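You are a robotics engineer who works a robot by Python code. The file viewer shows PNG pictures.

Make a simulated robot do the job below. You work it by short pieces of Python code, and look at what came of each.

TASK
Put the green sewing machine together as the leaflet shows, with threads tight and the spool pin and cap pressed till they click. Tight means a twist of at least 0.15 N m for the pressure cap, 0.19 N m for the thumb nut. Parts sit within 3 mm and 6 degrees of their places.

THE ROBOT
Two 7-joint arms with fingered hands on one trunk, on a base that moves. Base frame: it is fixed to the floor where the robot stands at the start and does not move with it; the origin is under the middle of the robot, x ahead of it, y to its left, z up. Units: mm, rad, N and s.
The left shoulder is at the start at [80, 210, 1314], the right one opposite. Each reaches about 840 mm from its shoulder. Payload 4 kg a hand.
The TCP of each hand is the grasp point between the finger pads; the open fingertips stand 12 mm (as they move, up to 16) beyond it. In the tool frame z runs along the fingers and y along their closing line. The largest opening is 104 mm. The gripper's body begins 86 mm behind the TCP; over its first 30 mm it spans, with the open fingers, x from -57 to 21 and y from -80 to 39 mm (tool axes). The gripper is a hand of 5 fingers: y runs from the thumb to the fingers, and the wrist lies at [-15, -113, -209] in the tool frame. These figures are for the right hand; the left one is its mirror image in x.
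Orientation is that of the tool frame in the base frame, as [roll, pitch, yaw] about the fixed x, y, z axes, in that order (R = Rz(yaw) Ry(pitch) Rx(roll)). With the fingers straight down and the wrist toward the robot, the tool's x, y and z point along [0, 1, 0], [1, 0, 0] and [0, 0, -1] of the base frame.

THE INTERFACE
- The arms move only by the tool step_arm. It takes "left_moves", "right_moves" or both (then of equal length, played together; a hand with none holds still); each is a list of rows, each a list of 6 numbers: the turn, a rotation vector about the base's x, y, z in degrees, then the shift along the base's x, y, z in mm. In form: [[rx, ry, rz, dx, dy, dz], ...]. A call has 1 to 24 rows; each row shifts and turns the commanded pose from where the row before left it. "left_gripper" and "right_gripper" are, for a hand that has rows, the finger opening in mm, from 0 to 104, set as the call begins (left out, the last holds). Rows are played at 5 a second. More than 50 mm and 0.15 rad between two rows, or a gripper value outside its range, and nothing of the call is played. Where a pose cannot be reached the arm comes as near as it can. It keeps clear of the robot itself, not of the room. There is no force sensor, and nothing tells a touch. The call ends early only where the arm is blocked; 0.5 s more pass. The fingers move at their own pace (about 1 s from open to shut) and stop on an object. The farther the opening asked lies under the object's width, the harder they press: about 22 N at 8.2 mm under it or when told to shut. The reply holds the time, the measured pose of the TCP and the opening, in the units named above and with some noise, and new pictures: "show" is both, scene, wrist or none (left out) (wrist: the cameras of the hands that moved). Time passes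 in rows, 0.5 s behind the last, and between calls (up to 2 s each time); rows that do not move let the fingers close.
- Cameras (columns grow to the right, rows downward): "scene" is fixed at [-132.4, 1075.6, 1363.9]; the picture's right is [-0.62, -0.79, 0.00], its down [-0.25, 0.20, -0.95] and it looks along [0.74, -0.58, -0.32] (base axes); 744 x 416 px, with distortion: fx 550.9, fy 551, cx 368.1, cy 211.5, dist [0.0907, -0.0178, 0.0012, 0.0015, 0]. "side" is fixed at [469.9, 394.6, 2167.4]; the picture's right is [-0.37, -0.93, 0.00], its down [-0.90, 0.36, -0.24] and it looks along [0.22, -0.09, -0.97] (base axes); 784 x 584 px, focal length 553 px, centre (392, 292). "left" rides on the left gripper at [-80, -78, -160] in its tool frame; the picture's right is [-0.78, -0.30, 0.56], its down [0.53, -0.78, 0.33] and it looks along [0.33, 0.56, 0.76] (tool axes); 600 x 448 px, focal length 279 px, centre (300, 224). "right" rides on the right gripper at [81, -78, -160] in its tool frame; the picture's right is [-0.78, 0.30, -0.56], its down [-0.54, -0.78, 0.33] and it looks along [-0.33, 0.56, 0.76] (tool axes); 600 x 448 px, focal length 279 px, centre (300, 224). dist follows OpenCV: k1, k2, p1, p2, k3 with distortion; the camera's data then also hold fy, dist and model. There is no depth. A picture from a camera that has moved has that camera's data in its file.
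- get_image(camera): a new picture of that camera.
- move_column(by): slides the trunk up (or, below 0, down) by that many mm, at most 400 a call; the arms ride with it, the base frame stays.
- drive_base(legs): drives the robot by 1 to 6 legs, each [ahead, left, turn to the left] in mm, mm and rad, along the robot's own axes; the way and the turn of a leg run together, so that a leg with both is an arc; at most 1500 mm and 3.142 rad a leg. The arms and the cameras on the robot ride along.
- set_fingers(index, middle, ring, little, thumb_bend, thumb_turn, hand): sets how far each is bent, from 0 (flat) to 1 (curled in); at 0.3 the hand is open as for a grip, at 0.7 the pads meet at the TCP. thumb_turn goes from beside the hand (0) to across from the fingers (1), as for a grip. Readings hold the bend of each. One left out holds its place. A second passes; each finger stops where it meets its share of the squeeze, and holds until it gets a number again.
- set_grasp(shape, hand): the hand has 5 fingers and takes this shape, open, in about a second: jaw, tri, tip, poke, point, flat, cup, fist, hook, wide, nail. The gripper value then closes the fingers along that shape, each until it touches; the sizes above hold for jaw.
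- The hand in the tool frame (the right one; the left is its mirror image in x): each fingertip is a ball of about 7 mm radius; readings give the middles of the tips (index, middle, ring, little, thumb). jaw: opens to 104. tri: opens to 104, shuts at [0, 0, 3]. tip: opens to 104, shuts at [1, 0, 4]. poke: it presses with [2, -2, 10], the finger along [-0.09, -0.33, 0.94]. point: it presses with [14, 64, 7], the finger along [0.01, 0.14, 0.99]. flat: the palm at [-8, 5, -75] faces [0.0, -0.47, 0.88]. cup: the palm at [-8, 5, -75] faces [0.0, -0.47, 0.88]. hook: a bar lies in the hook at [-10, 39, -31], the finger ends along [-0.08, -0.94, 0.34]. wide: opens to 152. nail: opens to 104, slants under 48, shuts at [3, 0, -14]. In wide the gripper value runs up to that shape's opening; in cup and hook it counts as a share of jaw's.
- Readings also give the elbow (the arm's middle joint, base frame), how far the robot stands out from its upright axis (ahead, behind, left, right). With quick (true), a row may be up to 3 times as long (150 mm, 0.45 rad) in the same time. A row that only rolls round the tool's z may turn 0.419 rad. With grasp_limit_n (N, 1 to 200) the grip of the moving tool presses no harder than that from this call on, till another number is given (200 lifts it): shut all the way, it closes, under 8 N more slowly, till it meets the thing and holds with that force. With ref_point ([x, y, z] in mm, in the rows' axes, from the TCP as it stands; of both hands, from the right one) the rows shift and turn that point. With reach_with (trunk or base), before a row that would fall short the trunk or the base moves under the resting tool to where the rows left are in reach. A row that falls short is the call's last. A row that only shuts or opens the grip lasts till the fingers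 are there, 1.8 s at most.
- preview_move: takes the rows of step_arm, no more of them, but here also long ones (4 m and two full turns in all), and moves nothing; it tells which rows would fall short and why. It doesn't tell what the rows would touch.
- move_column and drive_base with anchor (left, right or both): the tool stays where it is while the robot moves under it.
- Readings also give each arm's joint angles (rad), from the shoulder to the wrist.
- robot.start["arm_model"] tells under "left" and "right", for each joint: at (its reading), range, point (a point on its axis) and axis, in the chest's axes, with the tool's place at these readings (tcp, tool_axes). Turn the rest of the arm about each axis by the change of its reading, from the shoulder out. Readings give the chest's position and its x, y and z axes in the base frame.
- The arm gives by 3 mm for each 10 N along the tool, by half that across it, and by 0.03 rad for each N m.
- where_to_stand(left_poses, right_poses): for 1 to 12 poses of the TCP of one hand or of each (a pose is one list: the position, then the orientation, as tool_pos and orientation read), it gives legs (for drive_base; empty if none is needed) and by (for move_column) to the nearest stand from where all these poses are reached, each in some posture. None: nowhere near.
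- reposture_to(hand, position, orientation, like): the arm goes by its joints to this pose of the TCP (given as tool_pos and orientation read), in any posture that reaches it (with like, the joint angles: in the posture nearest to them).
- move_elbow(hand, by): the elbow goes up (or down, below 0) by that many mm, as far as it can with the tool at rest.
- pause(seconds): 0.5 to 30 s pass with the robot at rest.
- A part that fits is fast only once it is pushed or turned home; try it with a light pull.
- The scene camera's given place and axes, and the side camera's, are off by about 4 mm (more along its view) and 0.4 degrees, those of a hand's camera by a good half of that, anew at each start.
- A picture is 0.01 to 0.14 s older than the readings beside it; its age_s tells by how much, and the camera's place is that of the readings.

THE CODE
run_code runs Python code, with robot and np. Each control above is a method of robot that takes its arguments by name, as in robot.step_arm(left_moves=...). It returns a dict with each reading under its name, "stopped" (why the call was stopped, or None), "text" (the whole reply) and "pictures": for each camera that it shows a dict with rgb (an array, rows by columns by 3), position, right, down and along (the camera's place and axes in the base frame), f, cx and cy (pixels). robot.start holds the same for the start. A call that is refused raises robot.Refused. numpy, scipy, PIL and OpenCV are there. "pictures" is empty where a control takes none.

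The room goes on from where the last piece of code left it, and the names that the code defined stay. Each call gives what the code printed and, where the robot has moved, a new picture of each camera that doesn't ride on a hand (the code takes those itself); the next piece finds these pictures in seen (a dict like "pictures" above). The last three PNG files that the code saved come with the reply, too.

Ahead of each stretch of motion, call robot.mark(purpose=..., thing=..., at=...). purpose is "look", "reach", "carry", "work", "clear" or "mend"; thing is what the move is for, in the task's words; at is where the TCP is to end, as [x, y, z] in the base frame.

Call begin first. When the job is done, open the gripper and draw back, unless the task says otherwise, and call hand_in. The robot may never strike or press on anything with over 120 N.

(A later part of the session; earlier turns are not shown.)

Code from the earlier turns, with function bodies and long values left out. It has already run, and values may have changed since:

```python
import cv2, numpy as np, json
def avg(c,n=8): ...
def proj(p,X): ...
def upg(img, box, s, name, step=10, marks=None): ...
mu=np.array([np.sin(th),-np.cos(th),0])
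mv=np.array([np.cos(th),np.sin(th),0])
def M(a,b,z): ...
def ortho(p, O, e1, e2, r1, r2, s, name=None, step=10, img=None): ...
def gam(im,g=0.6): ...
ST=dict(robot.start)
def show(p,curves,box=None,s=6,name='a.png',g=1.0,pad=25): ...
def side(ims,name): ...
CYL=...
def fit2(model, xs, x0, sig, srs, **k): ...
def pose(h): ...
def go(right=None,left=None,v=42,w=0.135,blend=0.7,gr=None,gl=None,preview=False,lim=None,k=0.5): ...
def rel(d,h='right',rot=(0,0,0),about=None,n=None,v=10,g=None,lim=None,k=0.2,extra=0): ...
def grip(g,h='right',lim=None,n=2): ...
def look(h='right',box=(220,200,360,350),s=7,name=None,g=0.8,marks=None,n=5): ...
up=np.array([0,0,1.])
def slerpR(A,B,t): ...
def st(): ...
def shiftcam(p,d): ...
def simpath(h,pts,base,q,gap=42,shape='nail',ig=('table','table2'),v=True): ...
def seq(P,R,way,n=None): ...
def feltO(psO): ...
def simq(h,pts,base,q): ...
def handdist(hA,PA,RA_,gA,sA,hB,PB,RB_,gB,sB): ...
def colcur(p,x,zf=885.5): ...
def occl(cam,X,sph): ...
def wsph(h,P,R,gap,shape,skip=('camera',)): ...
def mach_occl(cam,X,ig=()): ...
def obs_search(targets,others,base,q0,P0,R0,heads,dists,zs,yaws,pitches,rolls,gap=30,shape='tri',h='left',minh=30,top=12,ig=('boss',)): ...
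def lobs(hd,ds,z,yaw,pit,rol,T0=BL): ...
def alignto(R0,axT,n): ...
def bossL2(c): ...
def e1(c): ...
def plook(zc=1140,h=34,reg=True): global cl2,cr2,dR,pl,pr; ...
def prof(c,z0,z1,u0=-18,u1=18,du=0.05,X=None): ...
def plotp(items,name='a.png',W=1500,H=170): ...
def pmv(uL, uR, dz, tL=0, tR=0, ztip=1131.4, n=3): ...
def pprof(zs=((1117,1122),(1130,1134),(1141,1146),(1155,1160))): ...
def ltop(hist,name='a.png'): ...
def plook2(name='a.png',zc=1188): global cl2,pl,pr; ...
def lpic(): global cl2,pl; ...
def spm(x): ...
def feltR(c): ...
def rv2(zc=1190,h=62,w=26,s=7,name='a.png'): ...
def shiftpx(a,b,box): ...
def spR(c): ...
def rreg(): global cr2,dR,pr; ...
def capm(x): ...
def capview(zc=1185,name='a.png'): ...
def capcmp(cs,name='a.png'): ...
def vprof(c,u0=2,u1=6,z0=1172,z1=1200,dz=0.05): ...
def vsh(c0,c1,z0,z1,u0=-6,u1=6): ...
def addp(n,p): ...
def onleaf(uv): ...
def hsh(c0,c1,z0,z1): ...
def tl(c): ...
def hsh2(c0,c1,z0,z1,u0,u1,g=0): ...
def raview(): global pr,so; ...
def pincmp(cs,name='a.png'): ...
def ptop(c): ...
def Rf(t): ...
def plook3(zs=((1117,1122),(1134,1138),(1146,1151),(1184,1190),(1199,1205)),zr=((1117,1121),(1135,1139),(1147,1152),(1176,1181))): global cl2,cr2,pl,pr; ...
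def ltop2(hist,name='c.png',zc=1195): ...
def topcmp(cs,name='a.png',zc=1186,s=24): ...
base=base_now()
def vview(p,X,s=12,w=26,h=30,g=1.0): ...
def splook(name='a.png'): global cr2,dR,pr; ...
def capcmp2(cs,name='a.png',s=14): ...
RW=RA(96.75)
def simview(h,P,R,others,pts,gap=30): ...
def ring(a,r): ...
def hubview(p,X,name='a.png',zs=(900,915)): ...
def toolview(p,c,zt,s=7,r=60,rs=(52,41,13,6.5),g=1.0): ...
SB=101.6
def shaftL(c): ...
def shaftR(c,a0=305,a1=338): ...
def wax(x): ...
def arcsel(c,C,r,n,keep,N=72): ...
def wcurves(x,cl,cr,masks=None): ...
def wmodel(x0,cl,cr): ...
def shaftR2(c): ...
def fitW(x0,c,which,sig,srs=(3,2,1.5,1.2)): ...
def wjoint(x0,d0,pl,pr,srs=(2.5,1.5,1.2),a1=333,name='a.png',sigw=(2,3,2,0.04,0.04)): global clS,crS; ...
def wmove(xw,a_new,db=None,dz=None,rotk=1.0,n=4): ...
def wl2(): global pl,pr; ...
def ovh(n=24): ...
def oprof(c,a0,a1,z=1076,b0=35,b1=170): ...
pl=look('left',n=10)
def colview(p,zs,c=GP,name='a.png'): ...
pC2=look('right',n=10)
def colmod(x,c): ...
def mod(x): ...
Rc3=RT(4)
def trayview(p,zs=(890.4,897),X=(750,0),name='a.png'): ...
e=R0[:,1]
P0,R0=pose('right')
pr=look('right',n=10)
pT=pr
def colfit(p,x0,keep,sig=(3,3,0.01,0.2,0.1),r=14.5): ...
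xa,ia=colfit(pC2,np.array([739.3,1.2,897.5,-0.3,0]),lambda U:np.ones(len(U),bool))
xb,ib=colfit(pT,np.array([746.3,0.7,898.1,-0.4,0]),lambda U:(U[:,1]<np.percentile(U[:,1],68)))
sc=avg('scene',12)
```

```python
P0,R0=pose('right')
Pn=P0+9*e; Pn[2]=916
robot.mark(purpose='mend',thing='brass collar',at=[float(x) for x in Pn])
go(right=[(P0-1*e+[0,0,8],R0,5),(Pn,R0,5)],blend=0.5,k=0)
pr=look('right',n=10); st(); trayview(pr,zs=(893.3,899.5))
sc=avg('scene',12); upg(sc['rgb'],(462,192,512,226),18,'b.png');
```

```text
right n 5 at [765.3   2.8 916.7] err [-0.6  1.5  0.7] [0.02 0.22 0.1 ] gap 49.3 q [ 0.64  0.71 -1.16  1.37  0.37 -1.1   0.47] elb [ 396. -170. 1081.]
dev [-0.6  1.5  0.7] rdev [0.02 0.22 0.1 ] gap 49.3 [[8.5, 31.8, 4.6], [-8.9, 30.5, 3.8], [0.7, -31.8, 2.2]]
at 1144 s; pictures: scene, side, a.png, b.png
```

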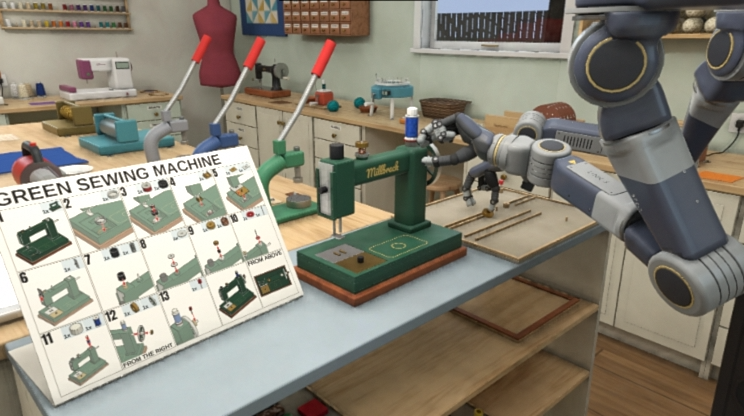

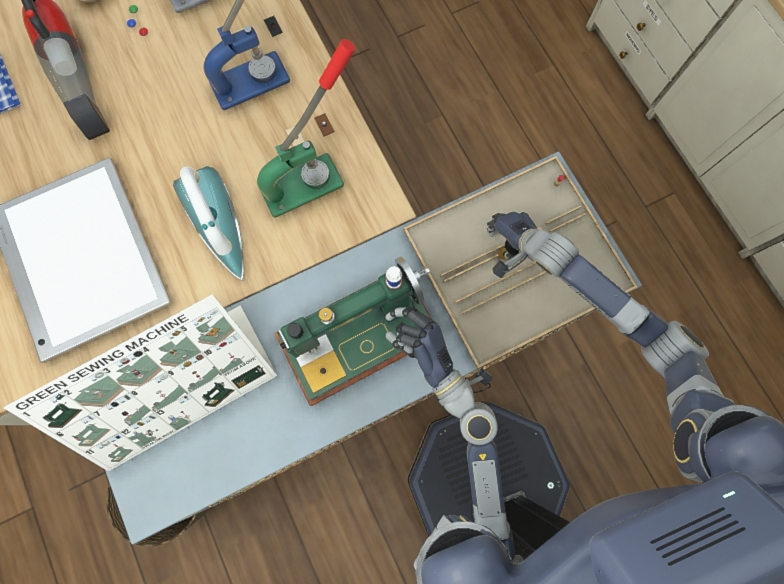

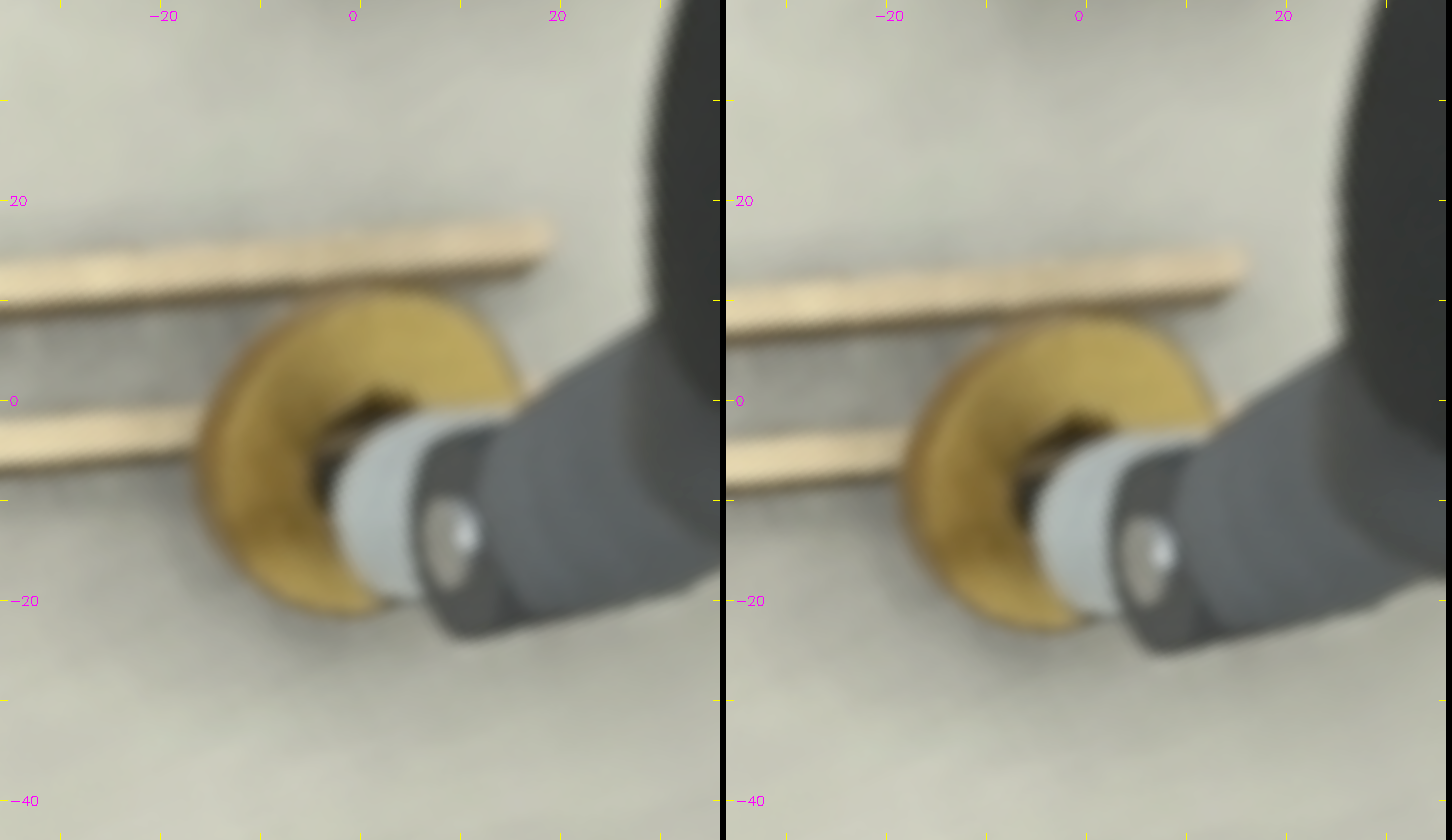

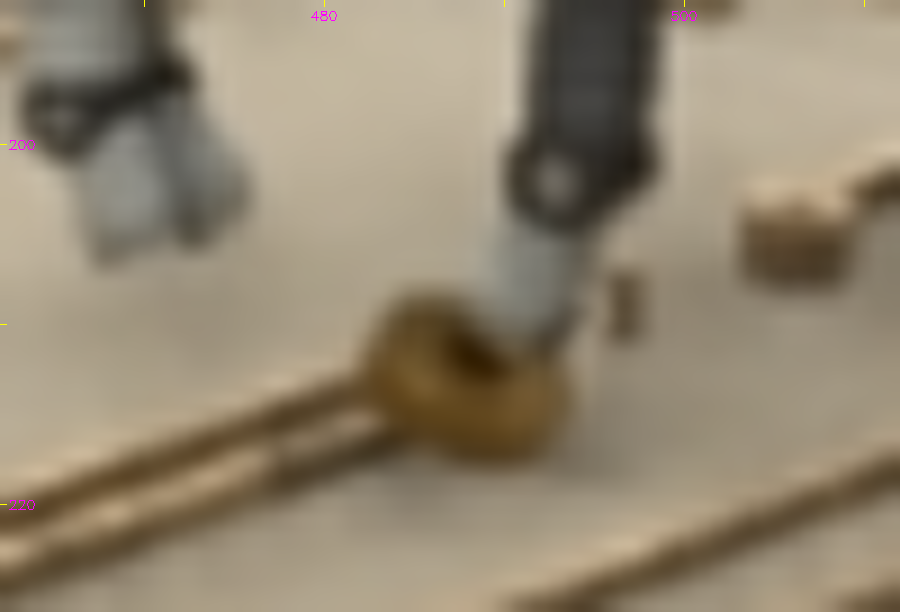

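```python
P0,R0=pose('right'); T0=np.array([734.3,2.2,912.0]); off=P0-T0
robot.mark(purpose='mend',thing='brass collar',at=[float(x) for x in off+[756.4,2.8,905]])
go(right=[(off+[738.2,1.8,908.5],R0,3),(off+[740.0,1.8,903.4],R0,2.5)],blend=0.4,k=0)
pr=look('right',n=10); st(); trayview(pr,zs=(893.3,899.5))
sc=avg('scene',12); upg(sc['rgb'],(462,192,512,226),18,'b.png');
```

```text
right n 5 at [770.4   1.6 909.6] err [-1.1  0.6  2.2] [-0.    0.29  0.17] gap 49.2 q [ 0.62  0.71 -1.16  1.33  0.37 -1.07  0.46] elb [ 402. -167. 1082.]
dev [-1.1  0.6  2.2] rdev [-0.    0.29  0.17] gap 49.2 [[8.5, 31.8, 4.6], [-8.9, 30.5, 3.8], [-0.3, -32.8, 3.9]]
at 1145 s; pictures: scene, side, a.png, b.png
```

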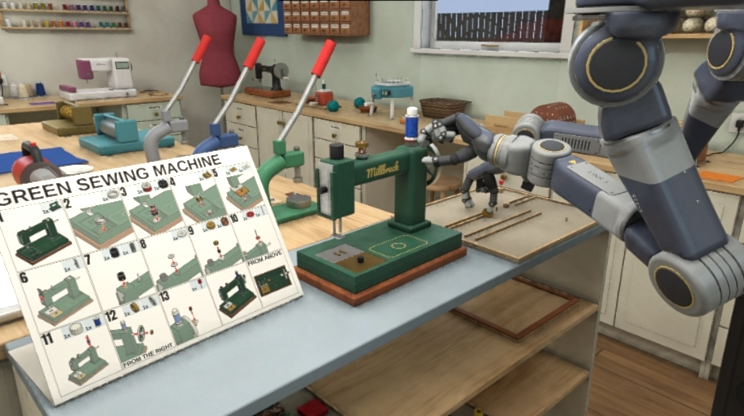

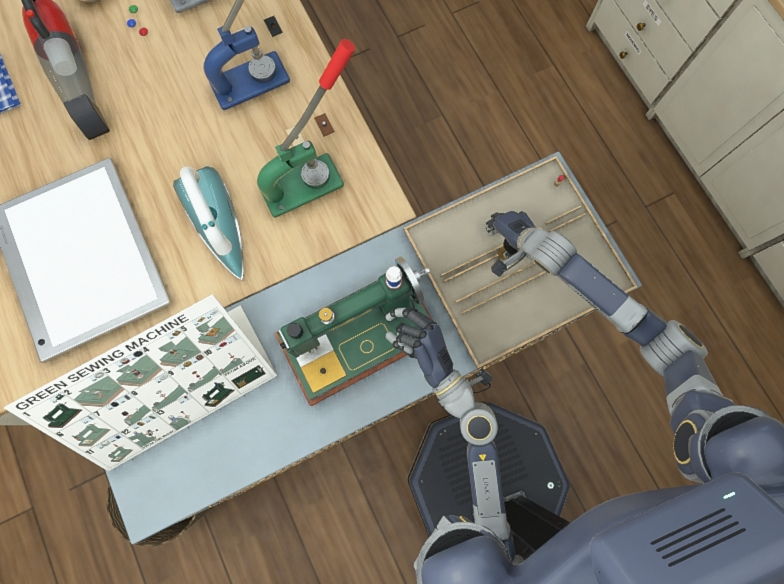

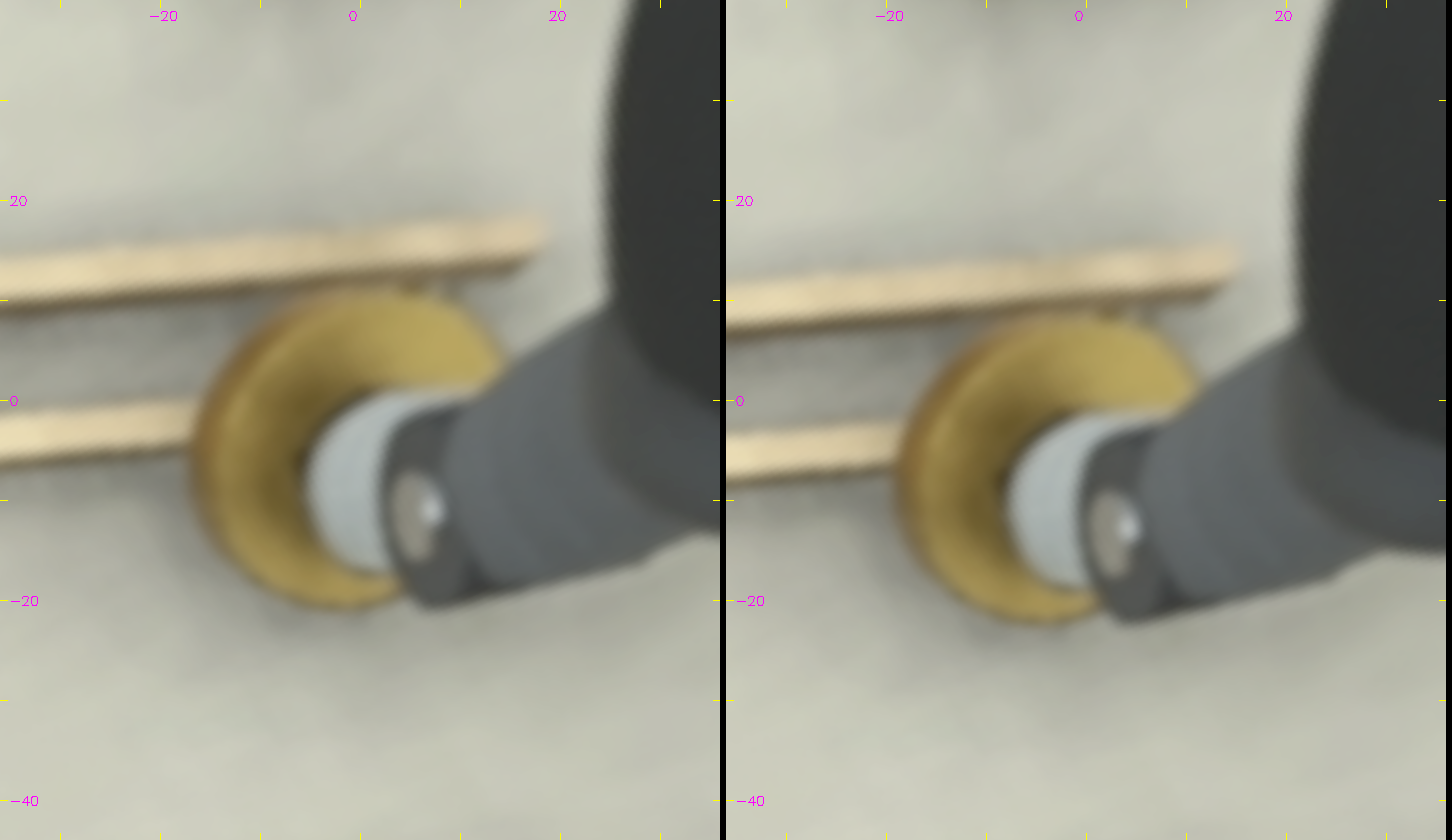

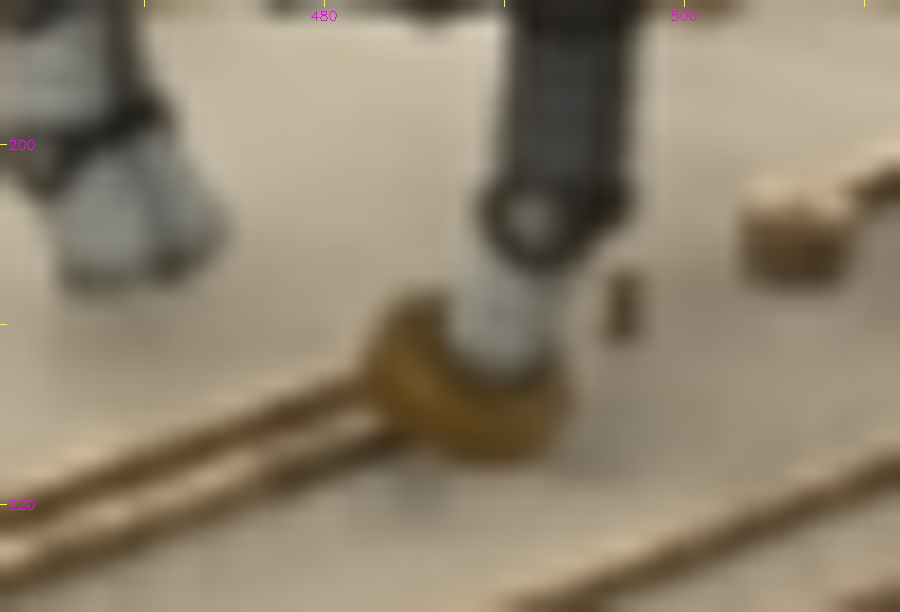

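```python
go(right=[(off+[746.8,2.2,905.9],R0,2.5),(off+[751,2.5,905.7],R0,2.5),(off+[757.3,2.9,905.4],R0,3)],blend=0.4,k=0)
pr=look('right',n=10); st(); trayview(pr,zs=(893.3,901))
sc=avg('scene',12); upg(sc['rgb'],(462,192,512,226),18,'b.png');
```

```text
right n 8 at [787.7   2.9 912. ] err [-1.1  0.8  2.6] [0.1  0.16 0.06] gap 45.8 q [ 0.57  0.76 -1.13  1.26  0.4  -1.04  0.46] elb [ 413. -165. 1087.]
dev [-1.1  0.8  2.6] rdev [0.1  0.16 0.06] gap 45.8 [[8.5, 31.8, 4.6], [-8.9, 30.5, 3.8], [1.7, -26.6, 3.1]]
at 1147 s; pictures: scene, side, a.png, b.png
```

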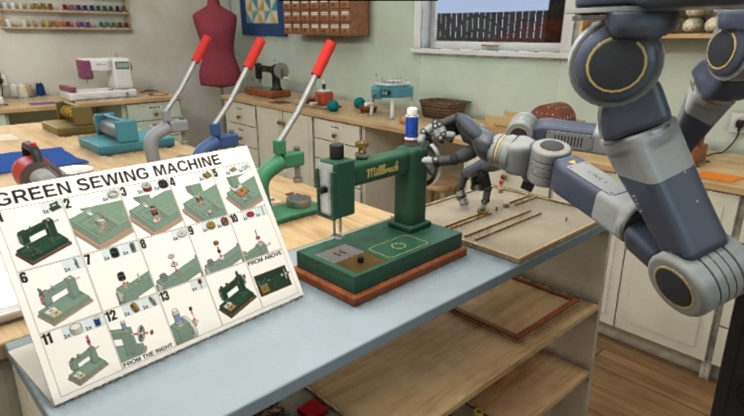

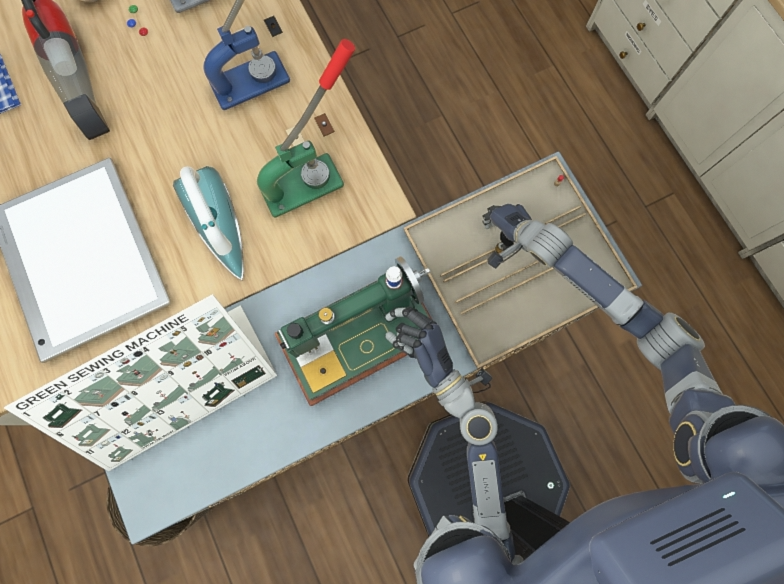

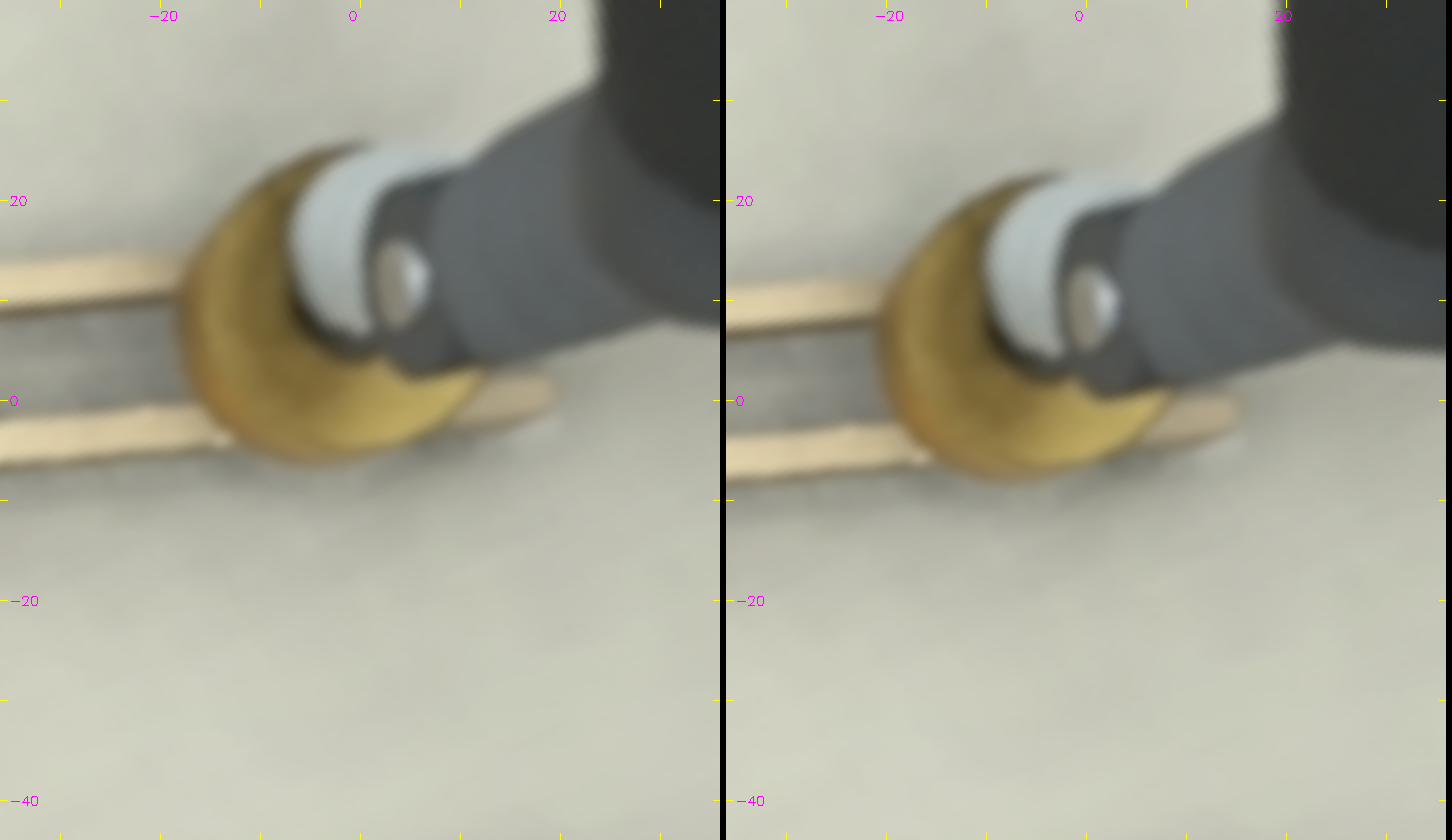

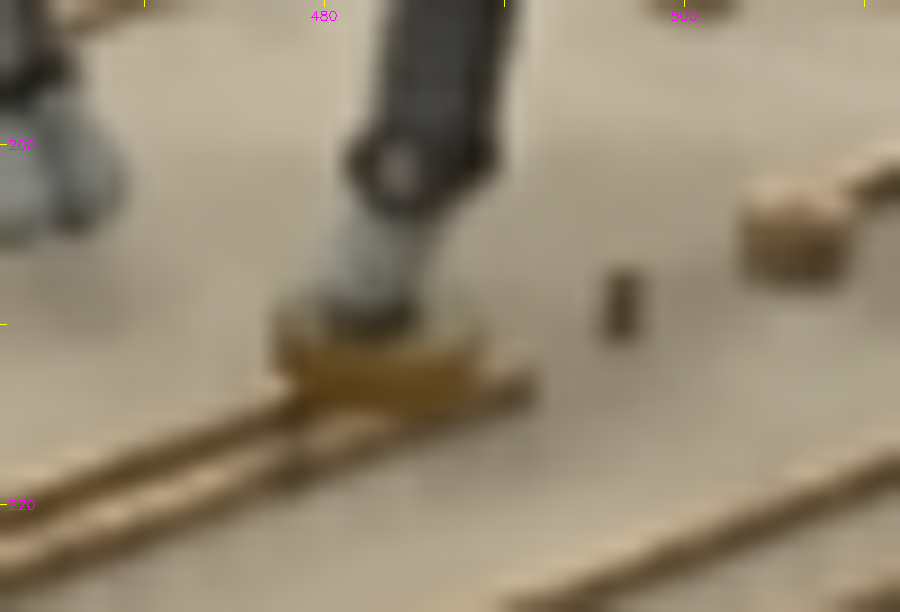

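```python
P0,R0=pose('right'); Pg=np.array([758.3,3.5,902.3])-Rc3@np.array([2.0,1.5,0])
robot.mark(purpose='reach',thing='brass collar',at=[float(x) for x in Pg])
go(right=[(P0+[0,0,5],R0,3),(P0+[-3,0,10],R0,6),(np.r_[Pg[:2],917.5],Rc3,10),(np.r_[Pg[:2],910],Rc3,5)],blend=0.4)
pr=look('right',n=10); st(); trayview(pr,zs=(893.3,901))
```

```text
right n 8 at [756.5   2.3 909.3] err [-0.4  0.9 -0.7] [0.08 0.21 0.15] gap 48.5 q [ 0.67  0.68 -1.18  1.4   0.34 -1.09  0.47] elb [ 386. -169. 1072.]
dev [-0.2  0.4 -0.3] rdev [0.04 0.11 0.07] gap 48.5 [[8.5, 31.8, 4.6], [-8.9, 30.5, 3.8], [0.3, -31.5, 3.2]]
at 1149 s; pictures: scene, side, a.png
```

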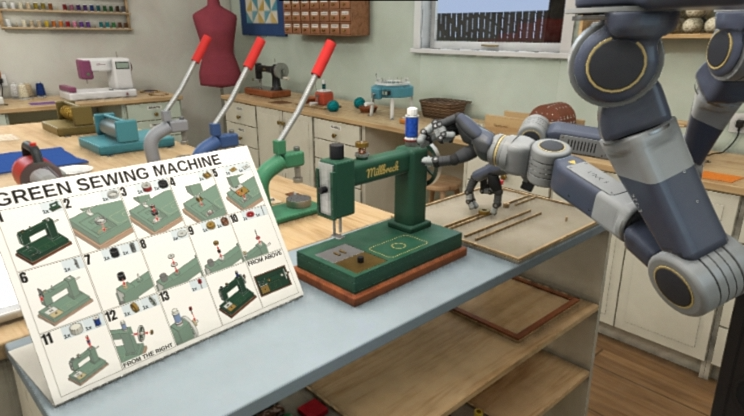

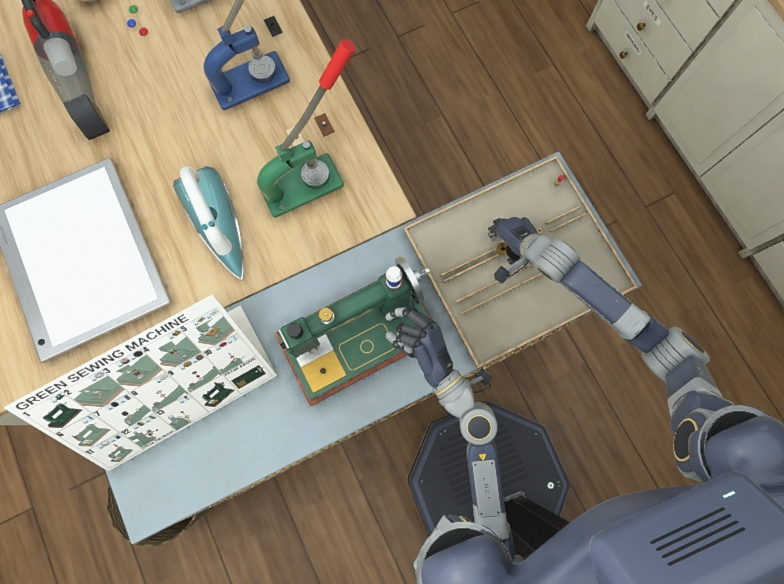

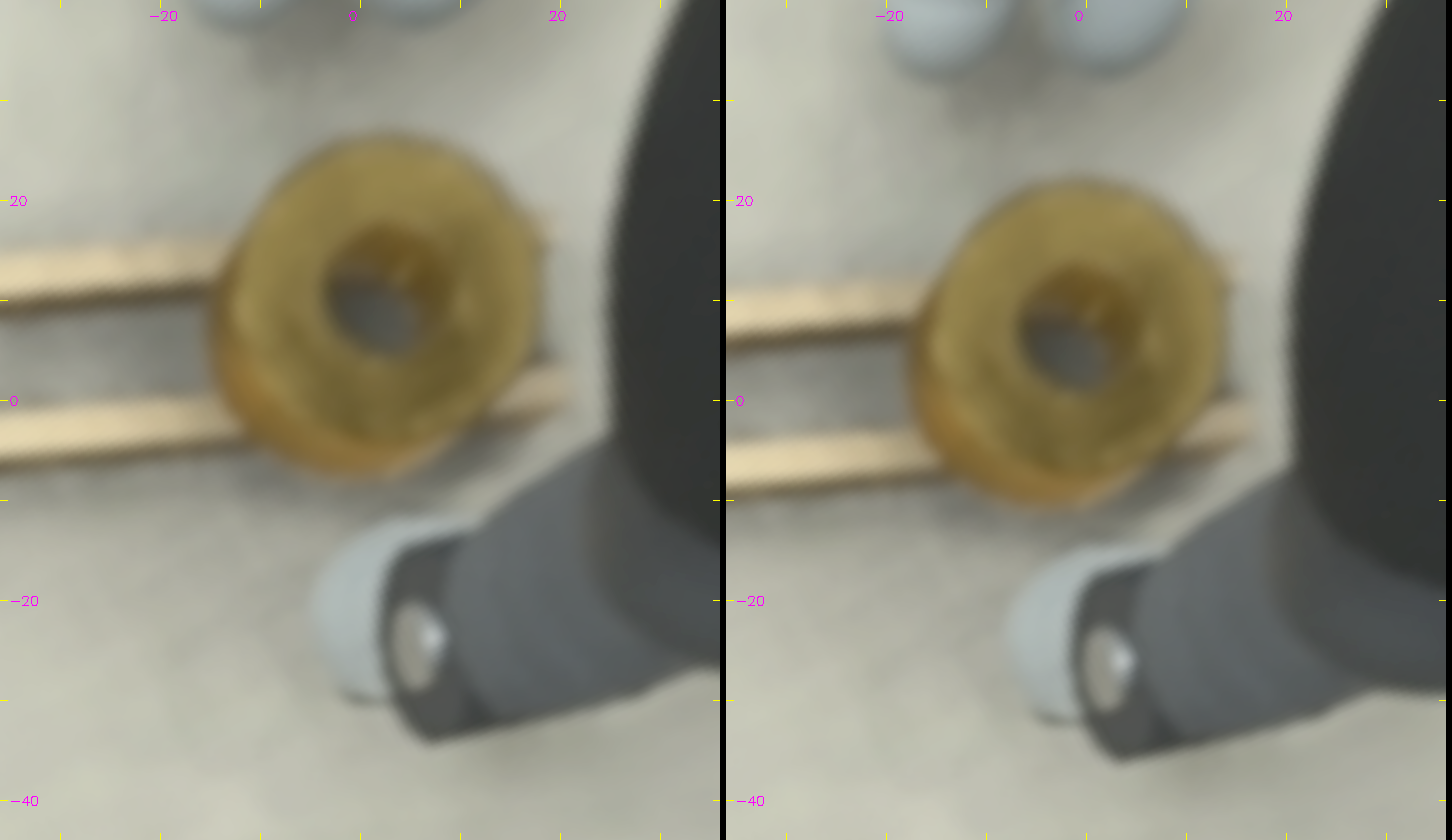

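```python
Pg=np.array([755.7,-1.3,901.6])
go(right=[(Pg+[0,0,3],Rc3,4),(Pg,Rc3,3)],blend=0.4,gr=36,k=0)
grip(17,lim=12,n=2)
pC0=look('right',n=10)
robot.mark(purpose='carry',thing='brass collar',at=[float(x) for x in M(318,100,1075)])
rel([0,0,18],n=3,k=0)
pC1=look('right',n=10); st()
side([toolview(p,(2,1.75),0.6,s=11,r=36,rs=(15,6.25),g=0.8) for p in (pC0,pC1)],'a.png')
```

```text
right n 4 at [755.6  -1.7 901.9] err [-0.1 -0.4  0.3] [-0.24 -0.09 -0.32] gap 37.0 q [ 0.68  0.66 -1.19  1.39  0.32 -1.07  0.48] elb [ 383. -170. 1070.]
gap 22.4 tips [8.4, 18.5, 3.5] [0.7, -19.2, 3.6] dev [-0.  -0.1  0.8]
est [755.7  -1.3 919.6] dev [-0.9  0.1  0.7] [-0.19 -0.1  -0.36] gap 22.3
dev [-0.9  0.1  0.7] rdev [-0.19 -0.1  -0.36] gap 22.3 [[9.2, 18.8, 4.0], [-9.3, 18.4, 3.1], [0.7, -19.2, 3.6]]
at 1153 s; pictures: scene, side, a.png
```

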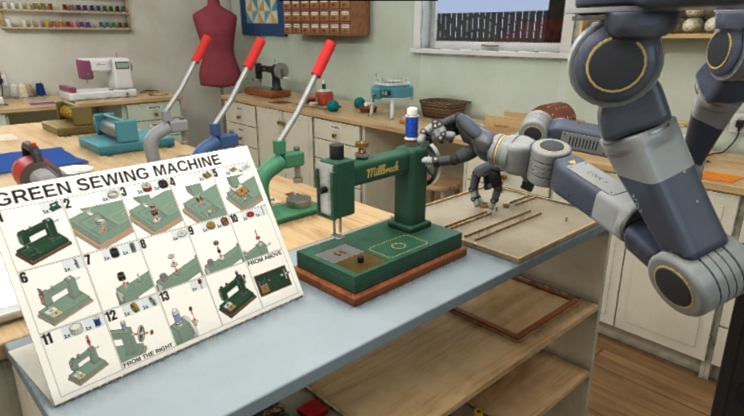

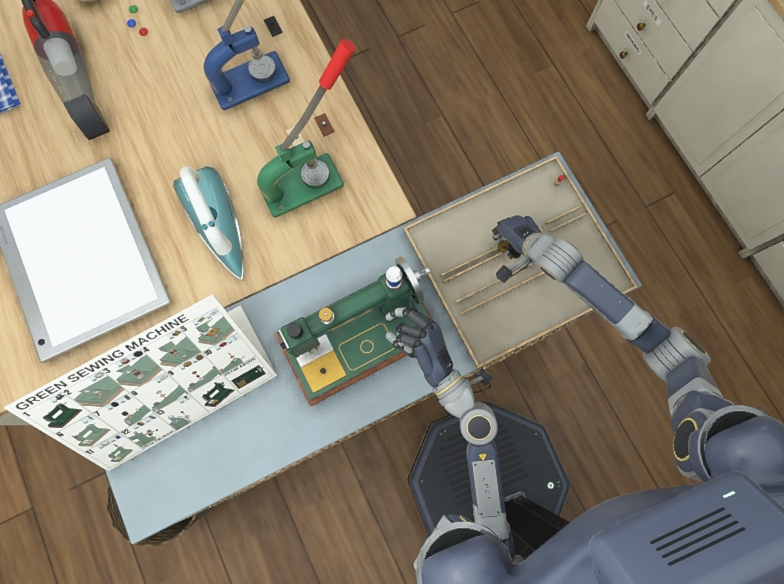

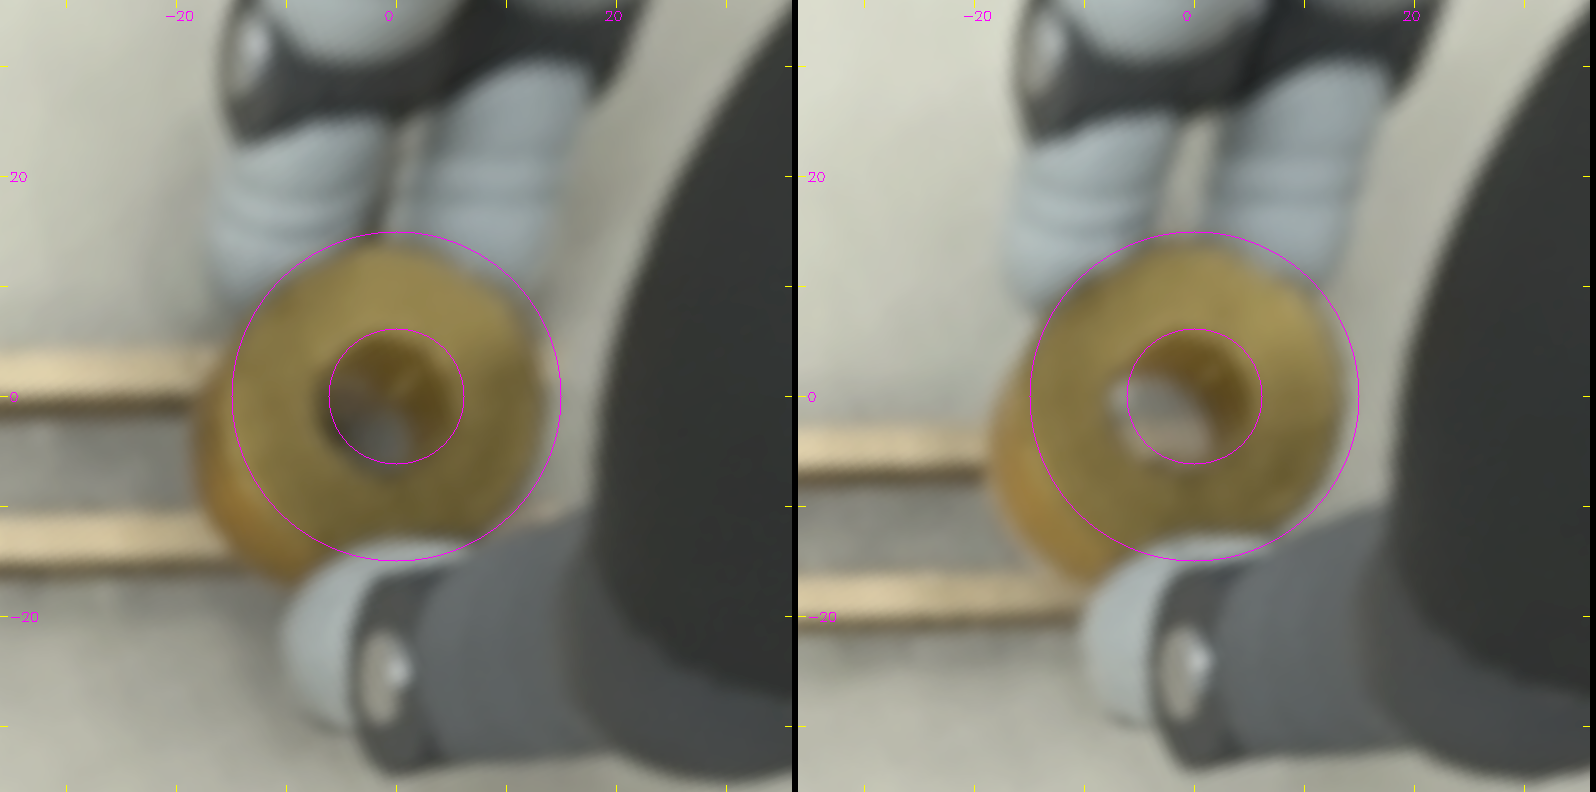

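```python
CYL.pop('collar')
P0,R0=pose('right'); q0=np.array(ST['right_joint angles'])
Ppre=M(363,101.1,1074.2)
w10=[(P0+[-3,10,50],slerpR(R0,RW,0.15)),(np.array([742,95,1055.]),slerpR(R0,RW,0.7)),(M(400,101,1074.2),RW),(Ppre,RW,16)]
pts=seq(P0,R0,w10); simpath('right',pts,base,q0,22,'tri'); simq('right',pts,base,q0)
go(right=w10,v=38,w=0.125)
wl2(); st()
def cview(name='a.png',a0=305):
    side([gam(ortho(pl,M(0,101.6,0),mu,up,(a0,a0+70),(1052,1102),13),0.9),upg(gam(pr['rgb'],0.8),(240,235,325,315),8,None)],name)
cview()
```

```text
arm (110.2, 'j6', 'table', 14) hand (9.6, 'index', 'shaft', 15) ikerr 0.0001 margin 0.87 q [ 0.43  0.43 -0.71  1.26  1.82 -0.8   0.03] elb [ 353. -101. 1034.]
  max step [0.06 0.04 0.05 0.04 0.14 0.04 0.07] q1max 0.75 q6 -1.14 -0.8
right n 17 at [ 730.9  195.5 1075.2] err [ 0.3 -0.6  1. ] [-0.22  0.08 -0.32] gap 23.1 q [ 0.42  0.42 -0.69  1.27  1.8  -0.81  0.04] elb [ 348.  -99. 1033.]
dev [ 0.1 -0.3  0.5] rdev [-0.11  0.04 -0.16] gap 23.1 [[9.6, 17.4, 3.8], [-9.3, 18.4, 3.1], [0.7, -19.2, 3.6]]
at 1157 s; pictures: scene, side, a.png
```

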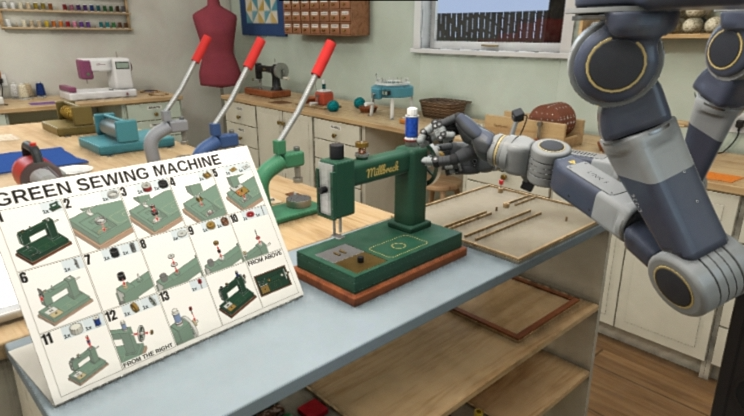

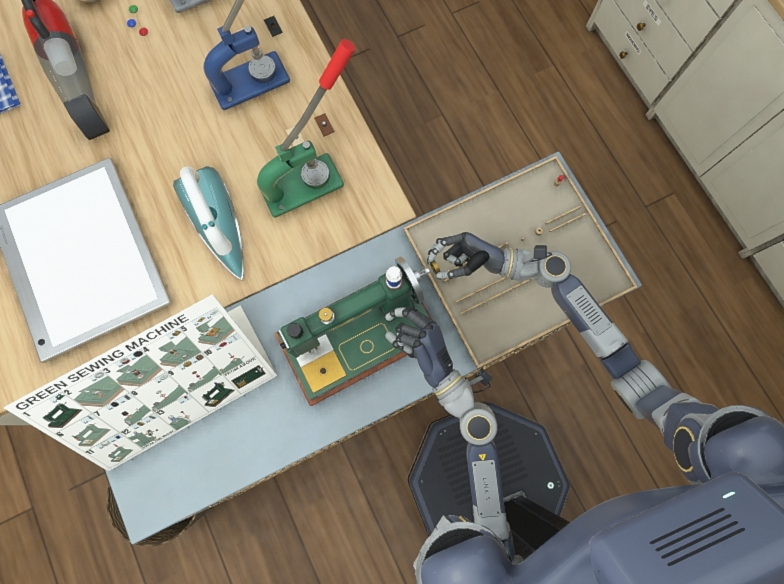

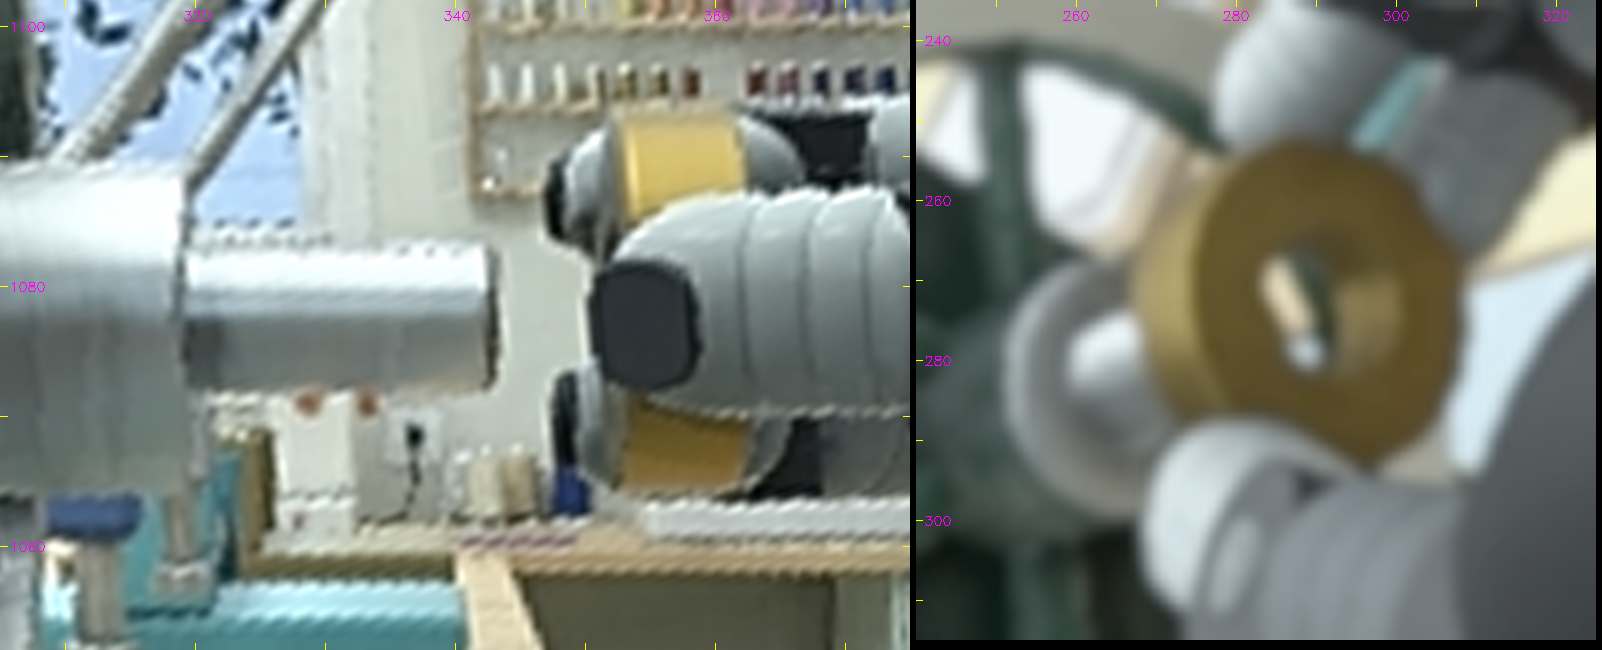

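```python
def ringM(a,b,z,r,N=60):
    t=np.linspace(0,2*np.pi,N,endpoint=False)[:,None]; return M(a,b,z)+r*(np.cos(t)*mv+np.sin(t)*up),-np.sin(t)*mv+np.cos(t)*up
def cjoint(ac,zc,b0,d0,name='a.png',zh=1076.9):
    raw=shiftcam(pr,np.zeros(3))
    def cv(y):
        d=y[1:4]; o=[ringM(ac,y[0],zc,14.6),ringM(ac,y[0],zc,6.3,24),ringM(ac-7.9,y[0],zc,14.6),ringM(319.0,SB,zh,12.7),ringM(319.0,SB,1077.6,5.9,30)]
        return [(X-d,T) for X,T in o]
    y0=np.r_[b0,d0]; U=[proj(raw,X) for X,T in cv(y0)]; cc=U[0].mean(0); hc=U[3].mean(0)
    ms=[(U[0][:,1]<283)|(U[0][:,0]>299),U[1][:,1]<U[1][:,1].mean()-3,(U[2][:,0]<273)&(U[2][:,1]<286),(U[3][:,0]<hc[0]+1)&(U[3][:,0]<266),(U[4][:,0]<U[4][:,0].mean()-3)]
    mod=lambda y:[(raw,(X[m],T[m])) for (X,T),m in zip(cv(y),ms) if m.sum()>1]
    y=fit2(mod,y0,y0,[3,3,3,3],(3,2,1.5,1.2)); print('db %.2f'%(y[0]-SB),'dR',y[1:].round(2),fit2.info)
    show(raw,[m[1] for m in mod(y)],s=12,name=name,pad=8,g=0.8); return y
y=cjoint(360.2,1078.8,101.6,np.array([-1,2.5,1.0]))
co=ovh(); ortho(co,M(0,0,1078),mu,mv,(300,385),(65,140),10,'b.png');
```

```text
db -0.74 dR [-0.46  4.84 -0.43] (84, 0.33)
at 1157 s; pictures: a.png, b.png
```

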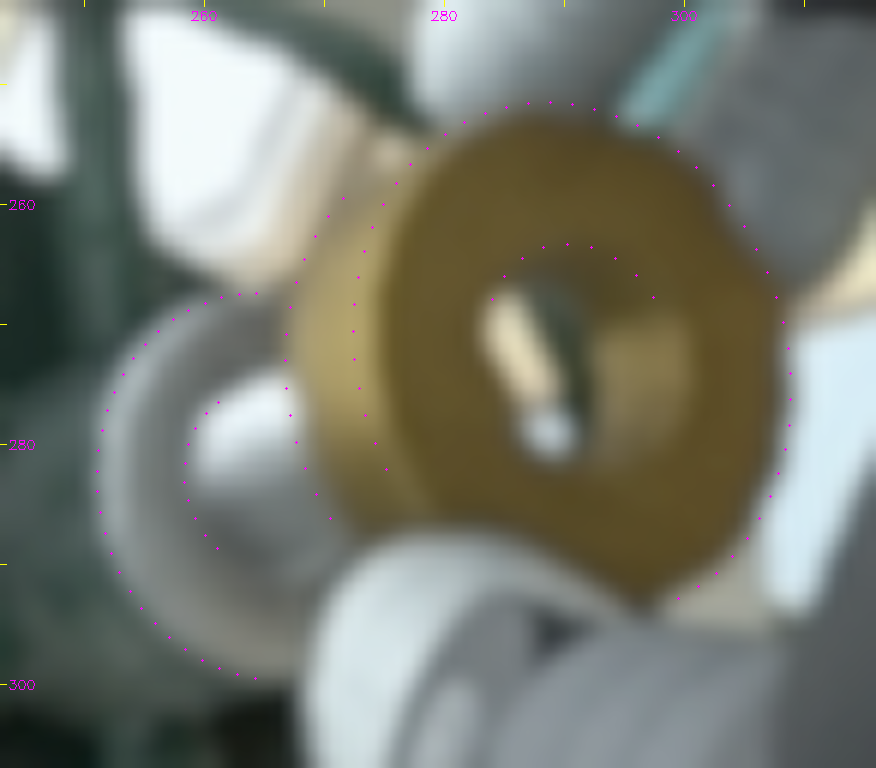

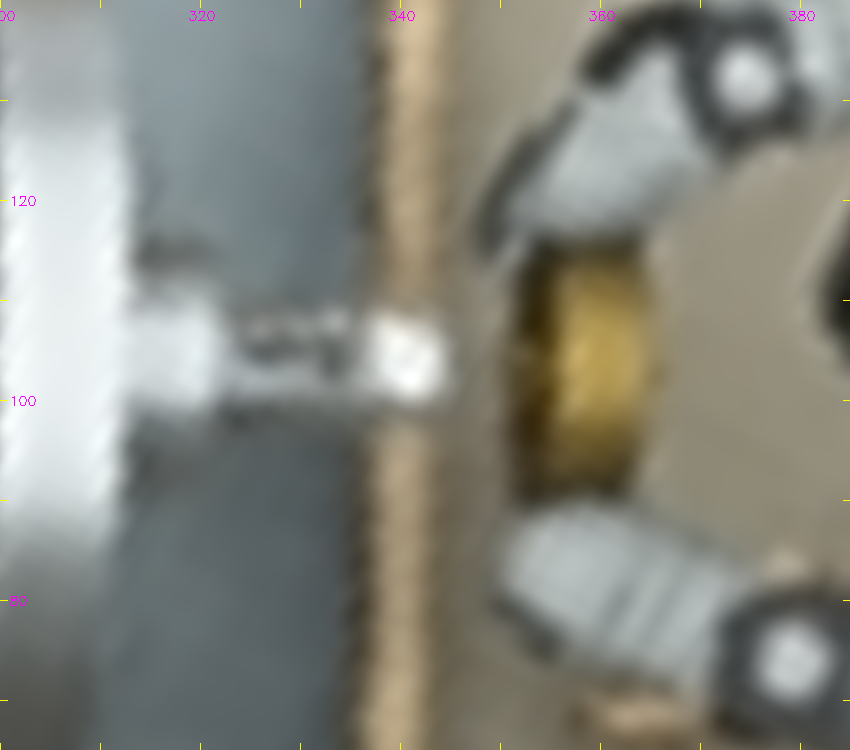

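```python
P_,R_=pose('right'); P1=P_-6.5*mu+0.45*mv-1.2*up
go(right=[(P1,R_,3.5),(P1-6.5*mu,R_,2.2)],blend=0.4,k=0)
wl2(); st(); cview()
```

```text
right n 6 at [ 729.7  209.7 1073.6] err [-0.   0.9  0.1] [-0.04  0.14 -0.09] gap 22.5 q [ 0.38  0.42 -0.69  1.27  1.8  -0.77  0.04] elb [ 351.  -94. 1035.]
dev [-0.   0.9  0.1] rdev [-0.04  0.14 -0.09] gap 22.5 [[9.1, 19.5, 4.9], [-8.3, 17.8, 3.4], [0.7, -19.2, 3.6]]
at 1158 s; pictures: scene, side, a.png
```

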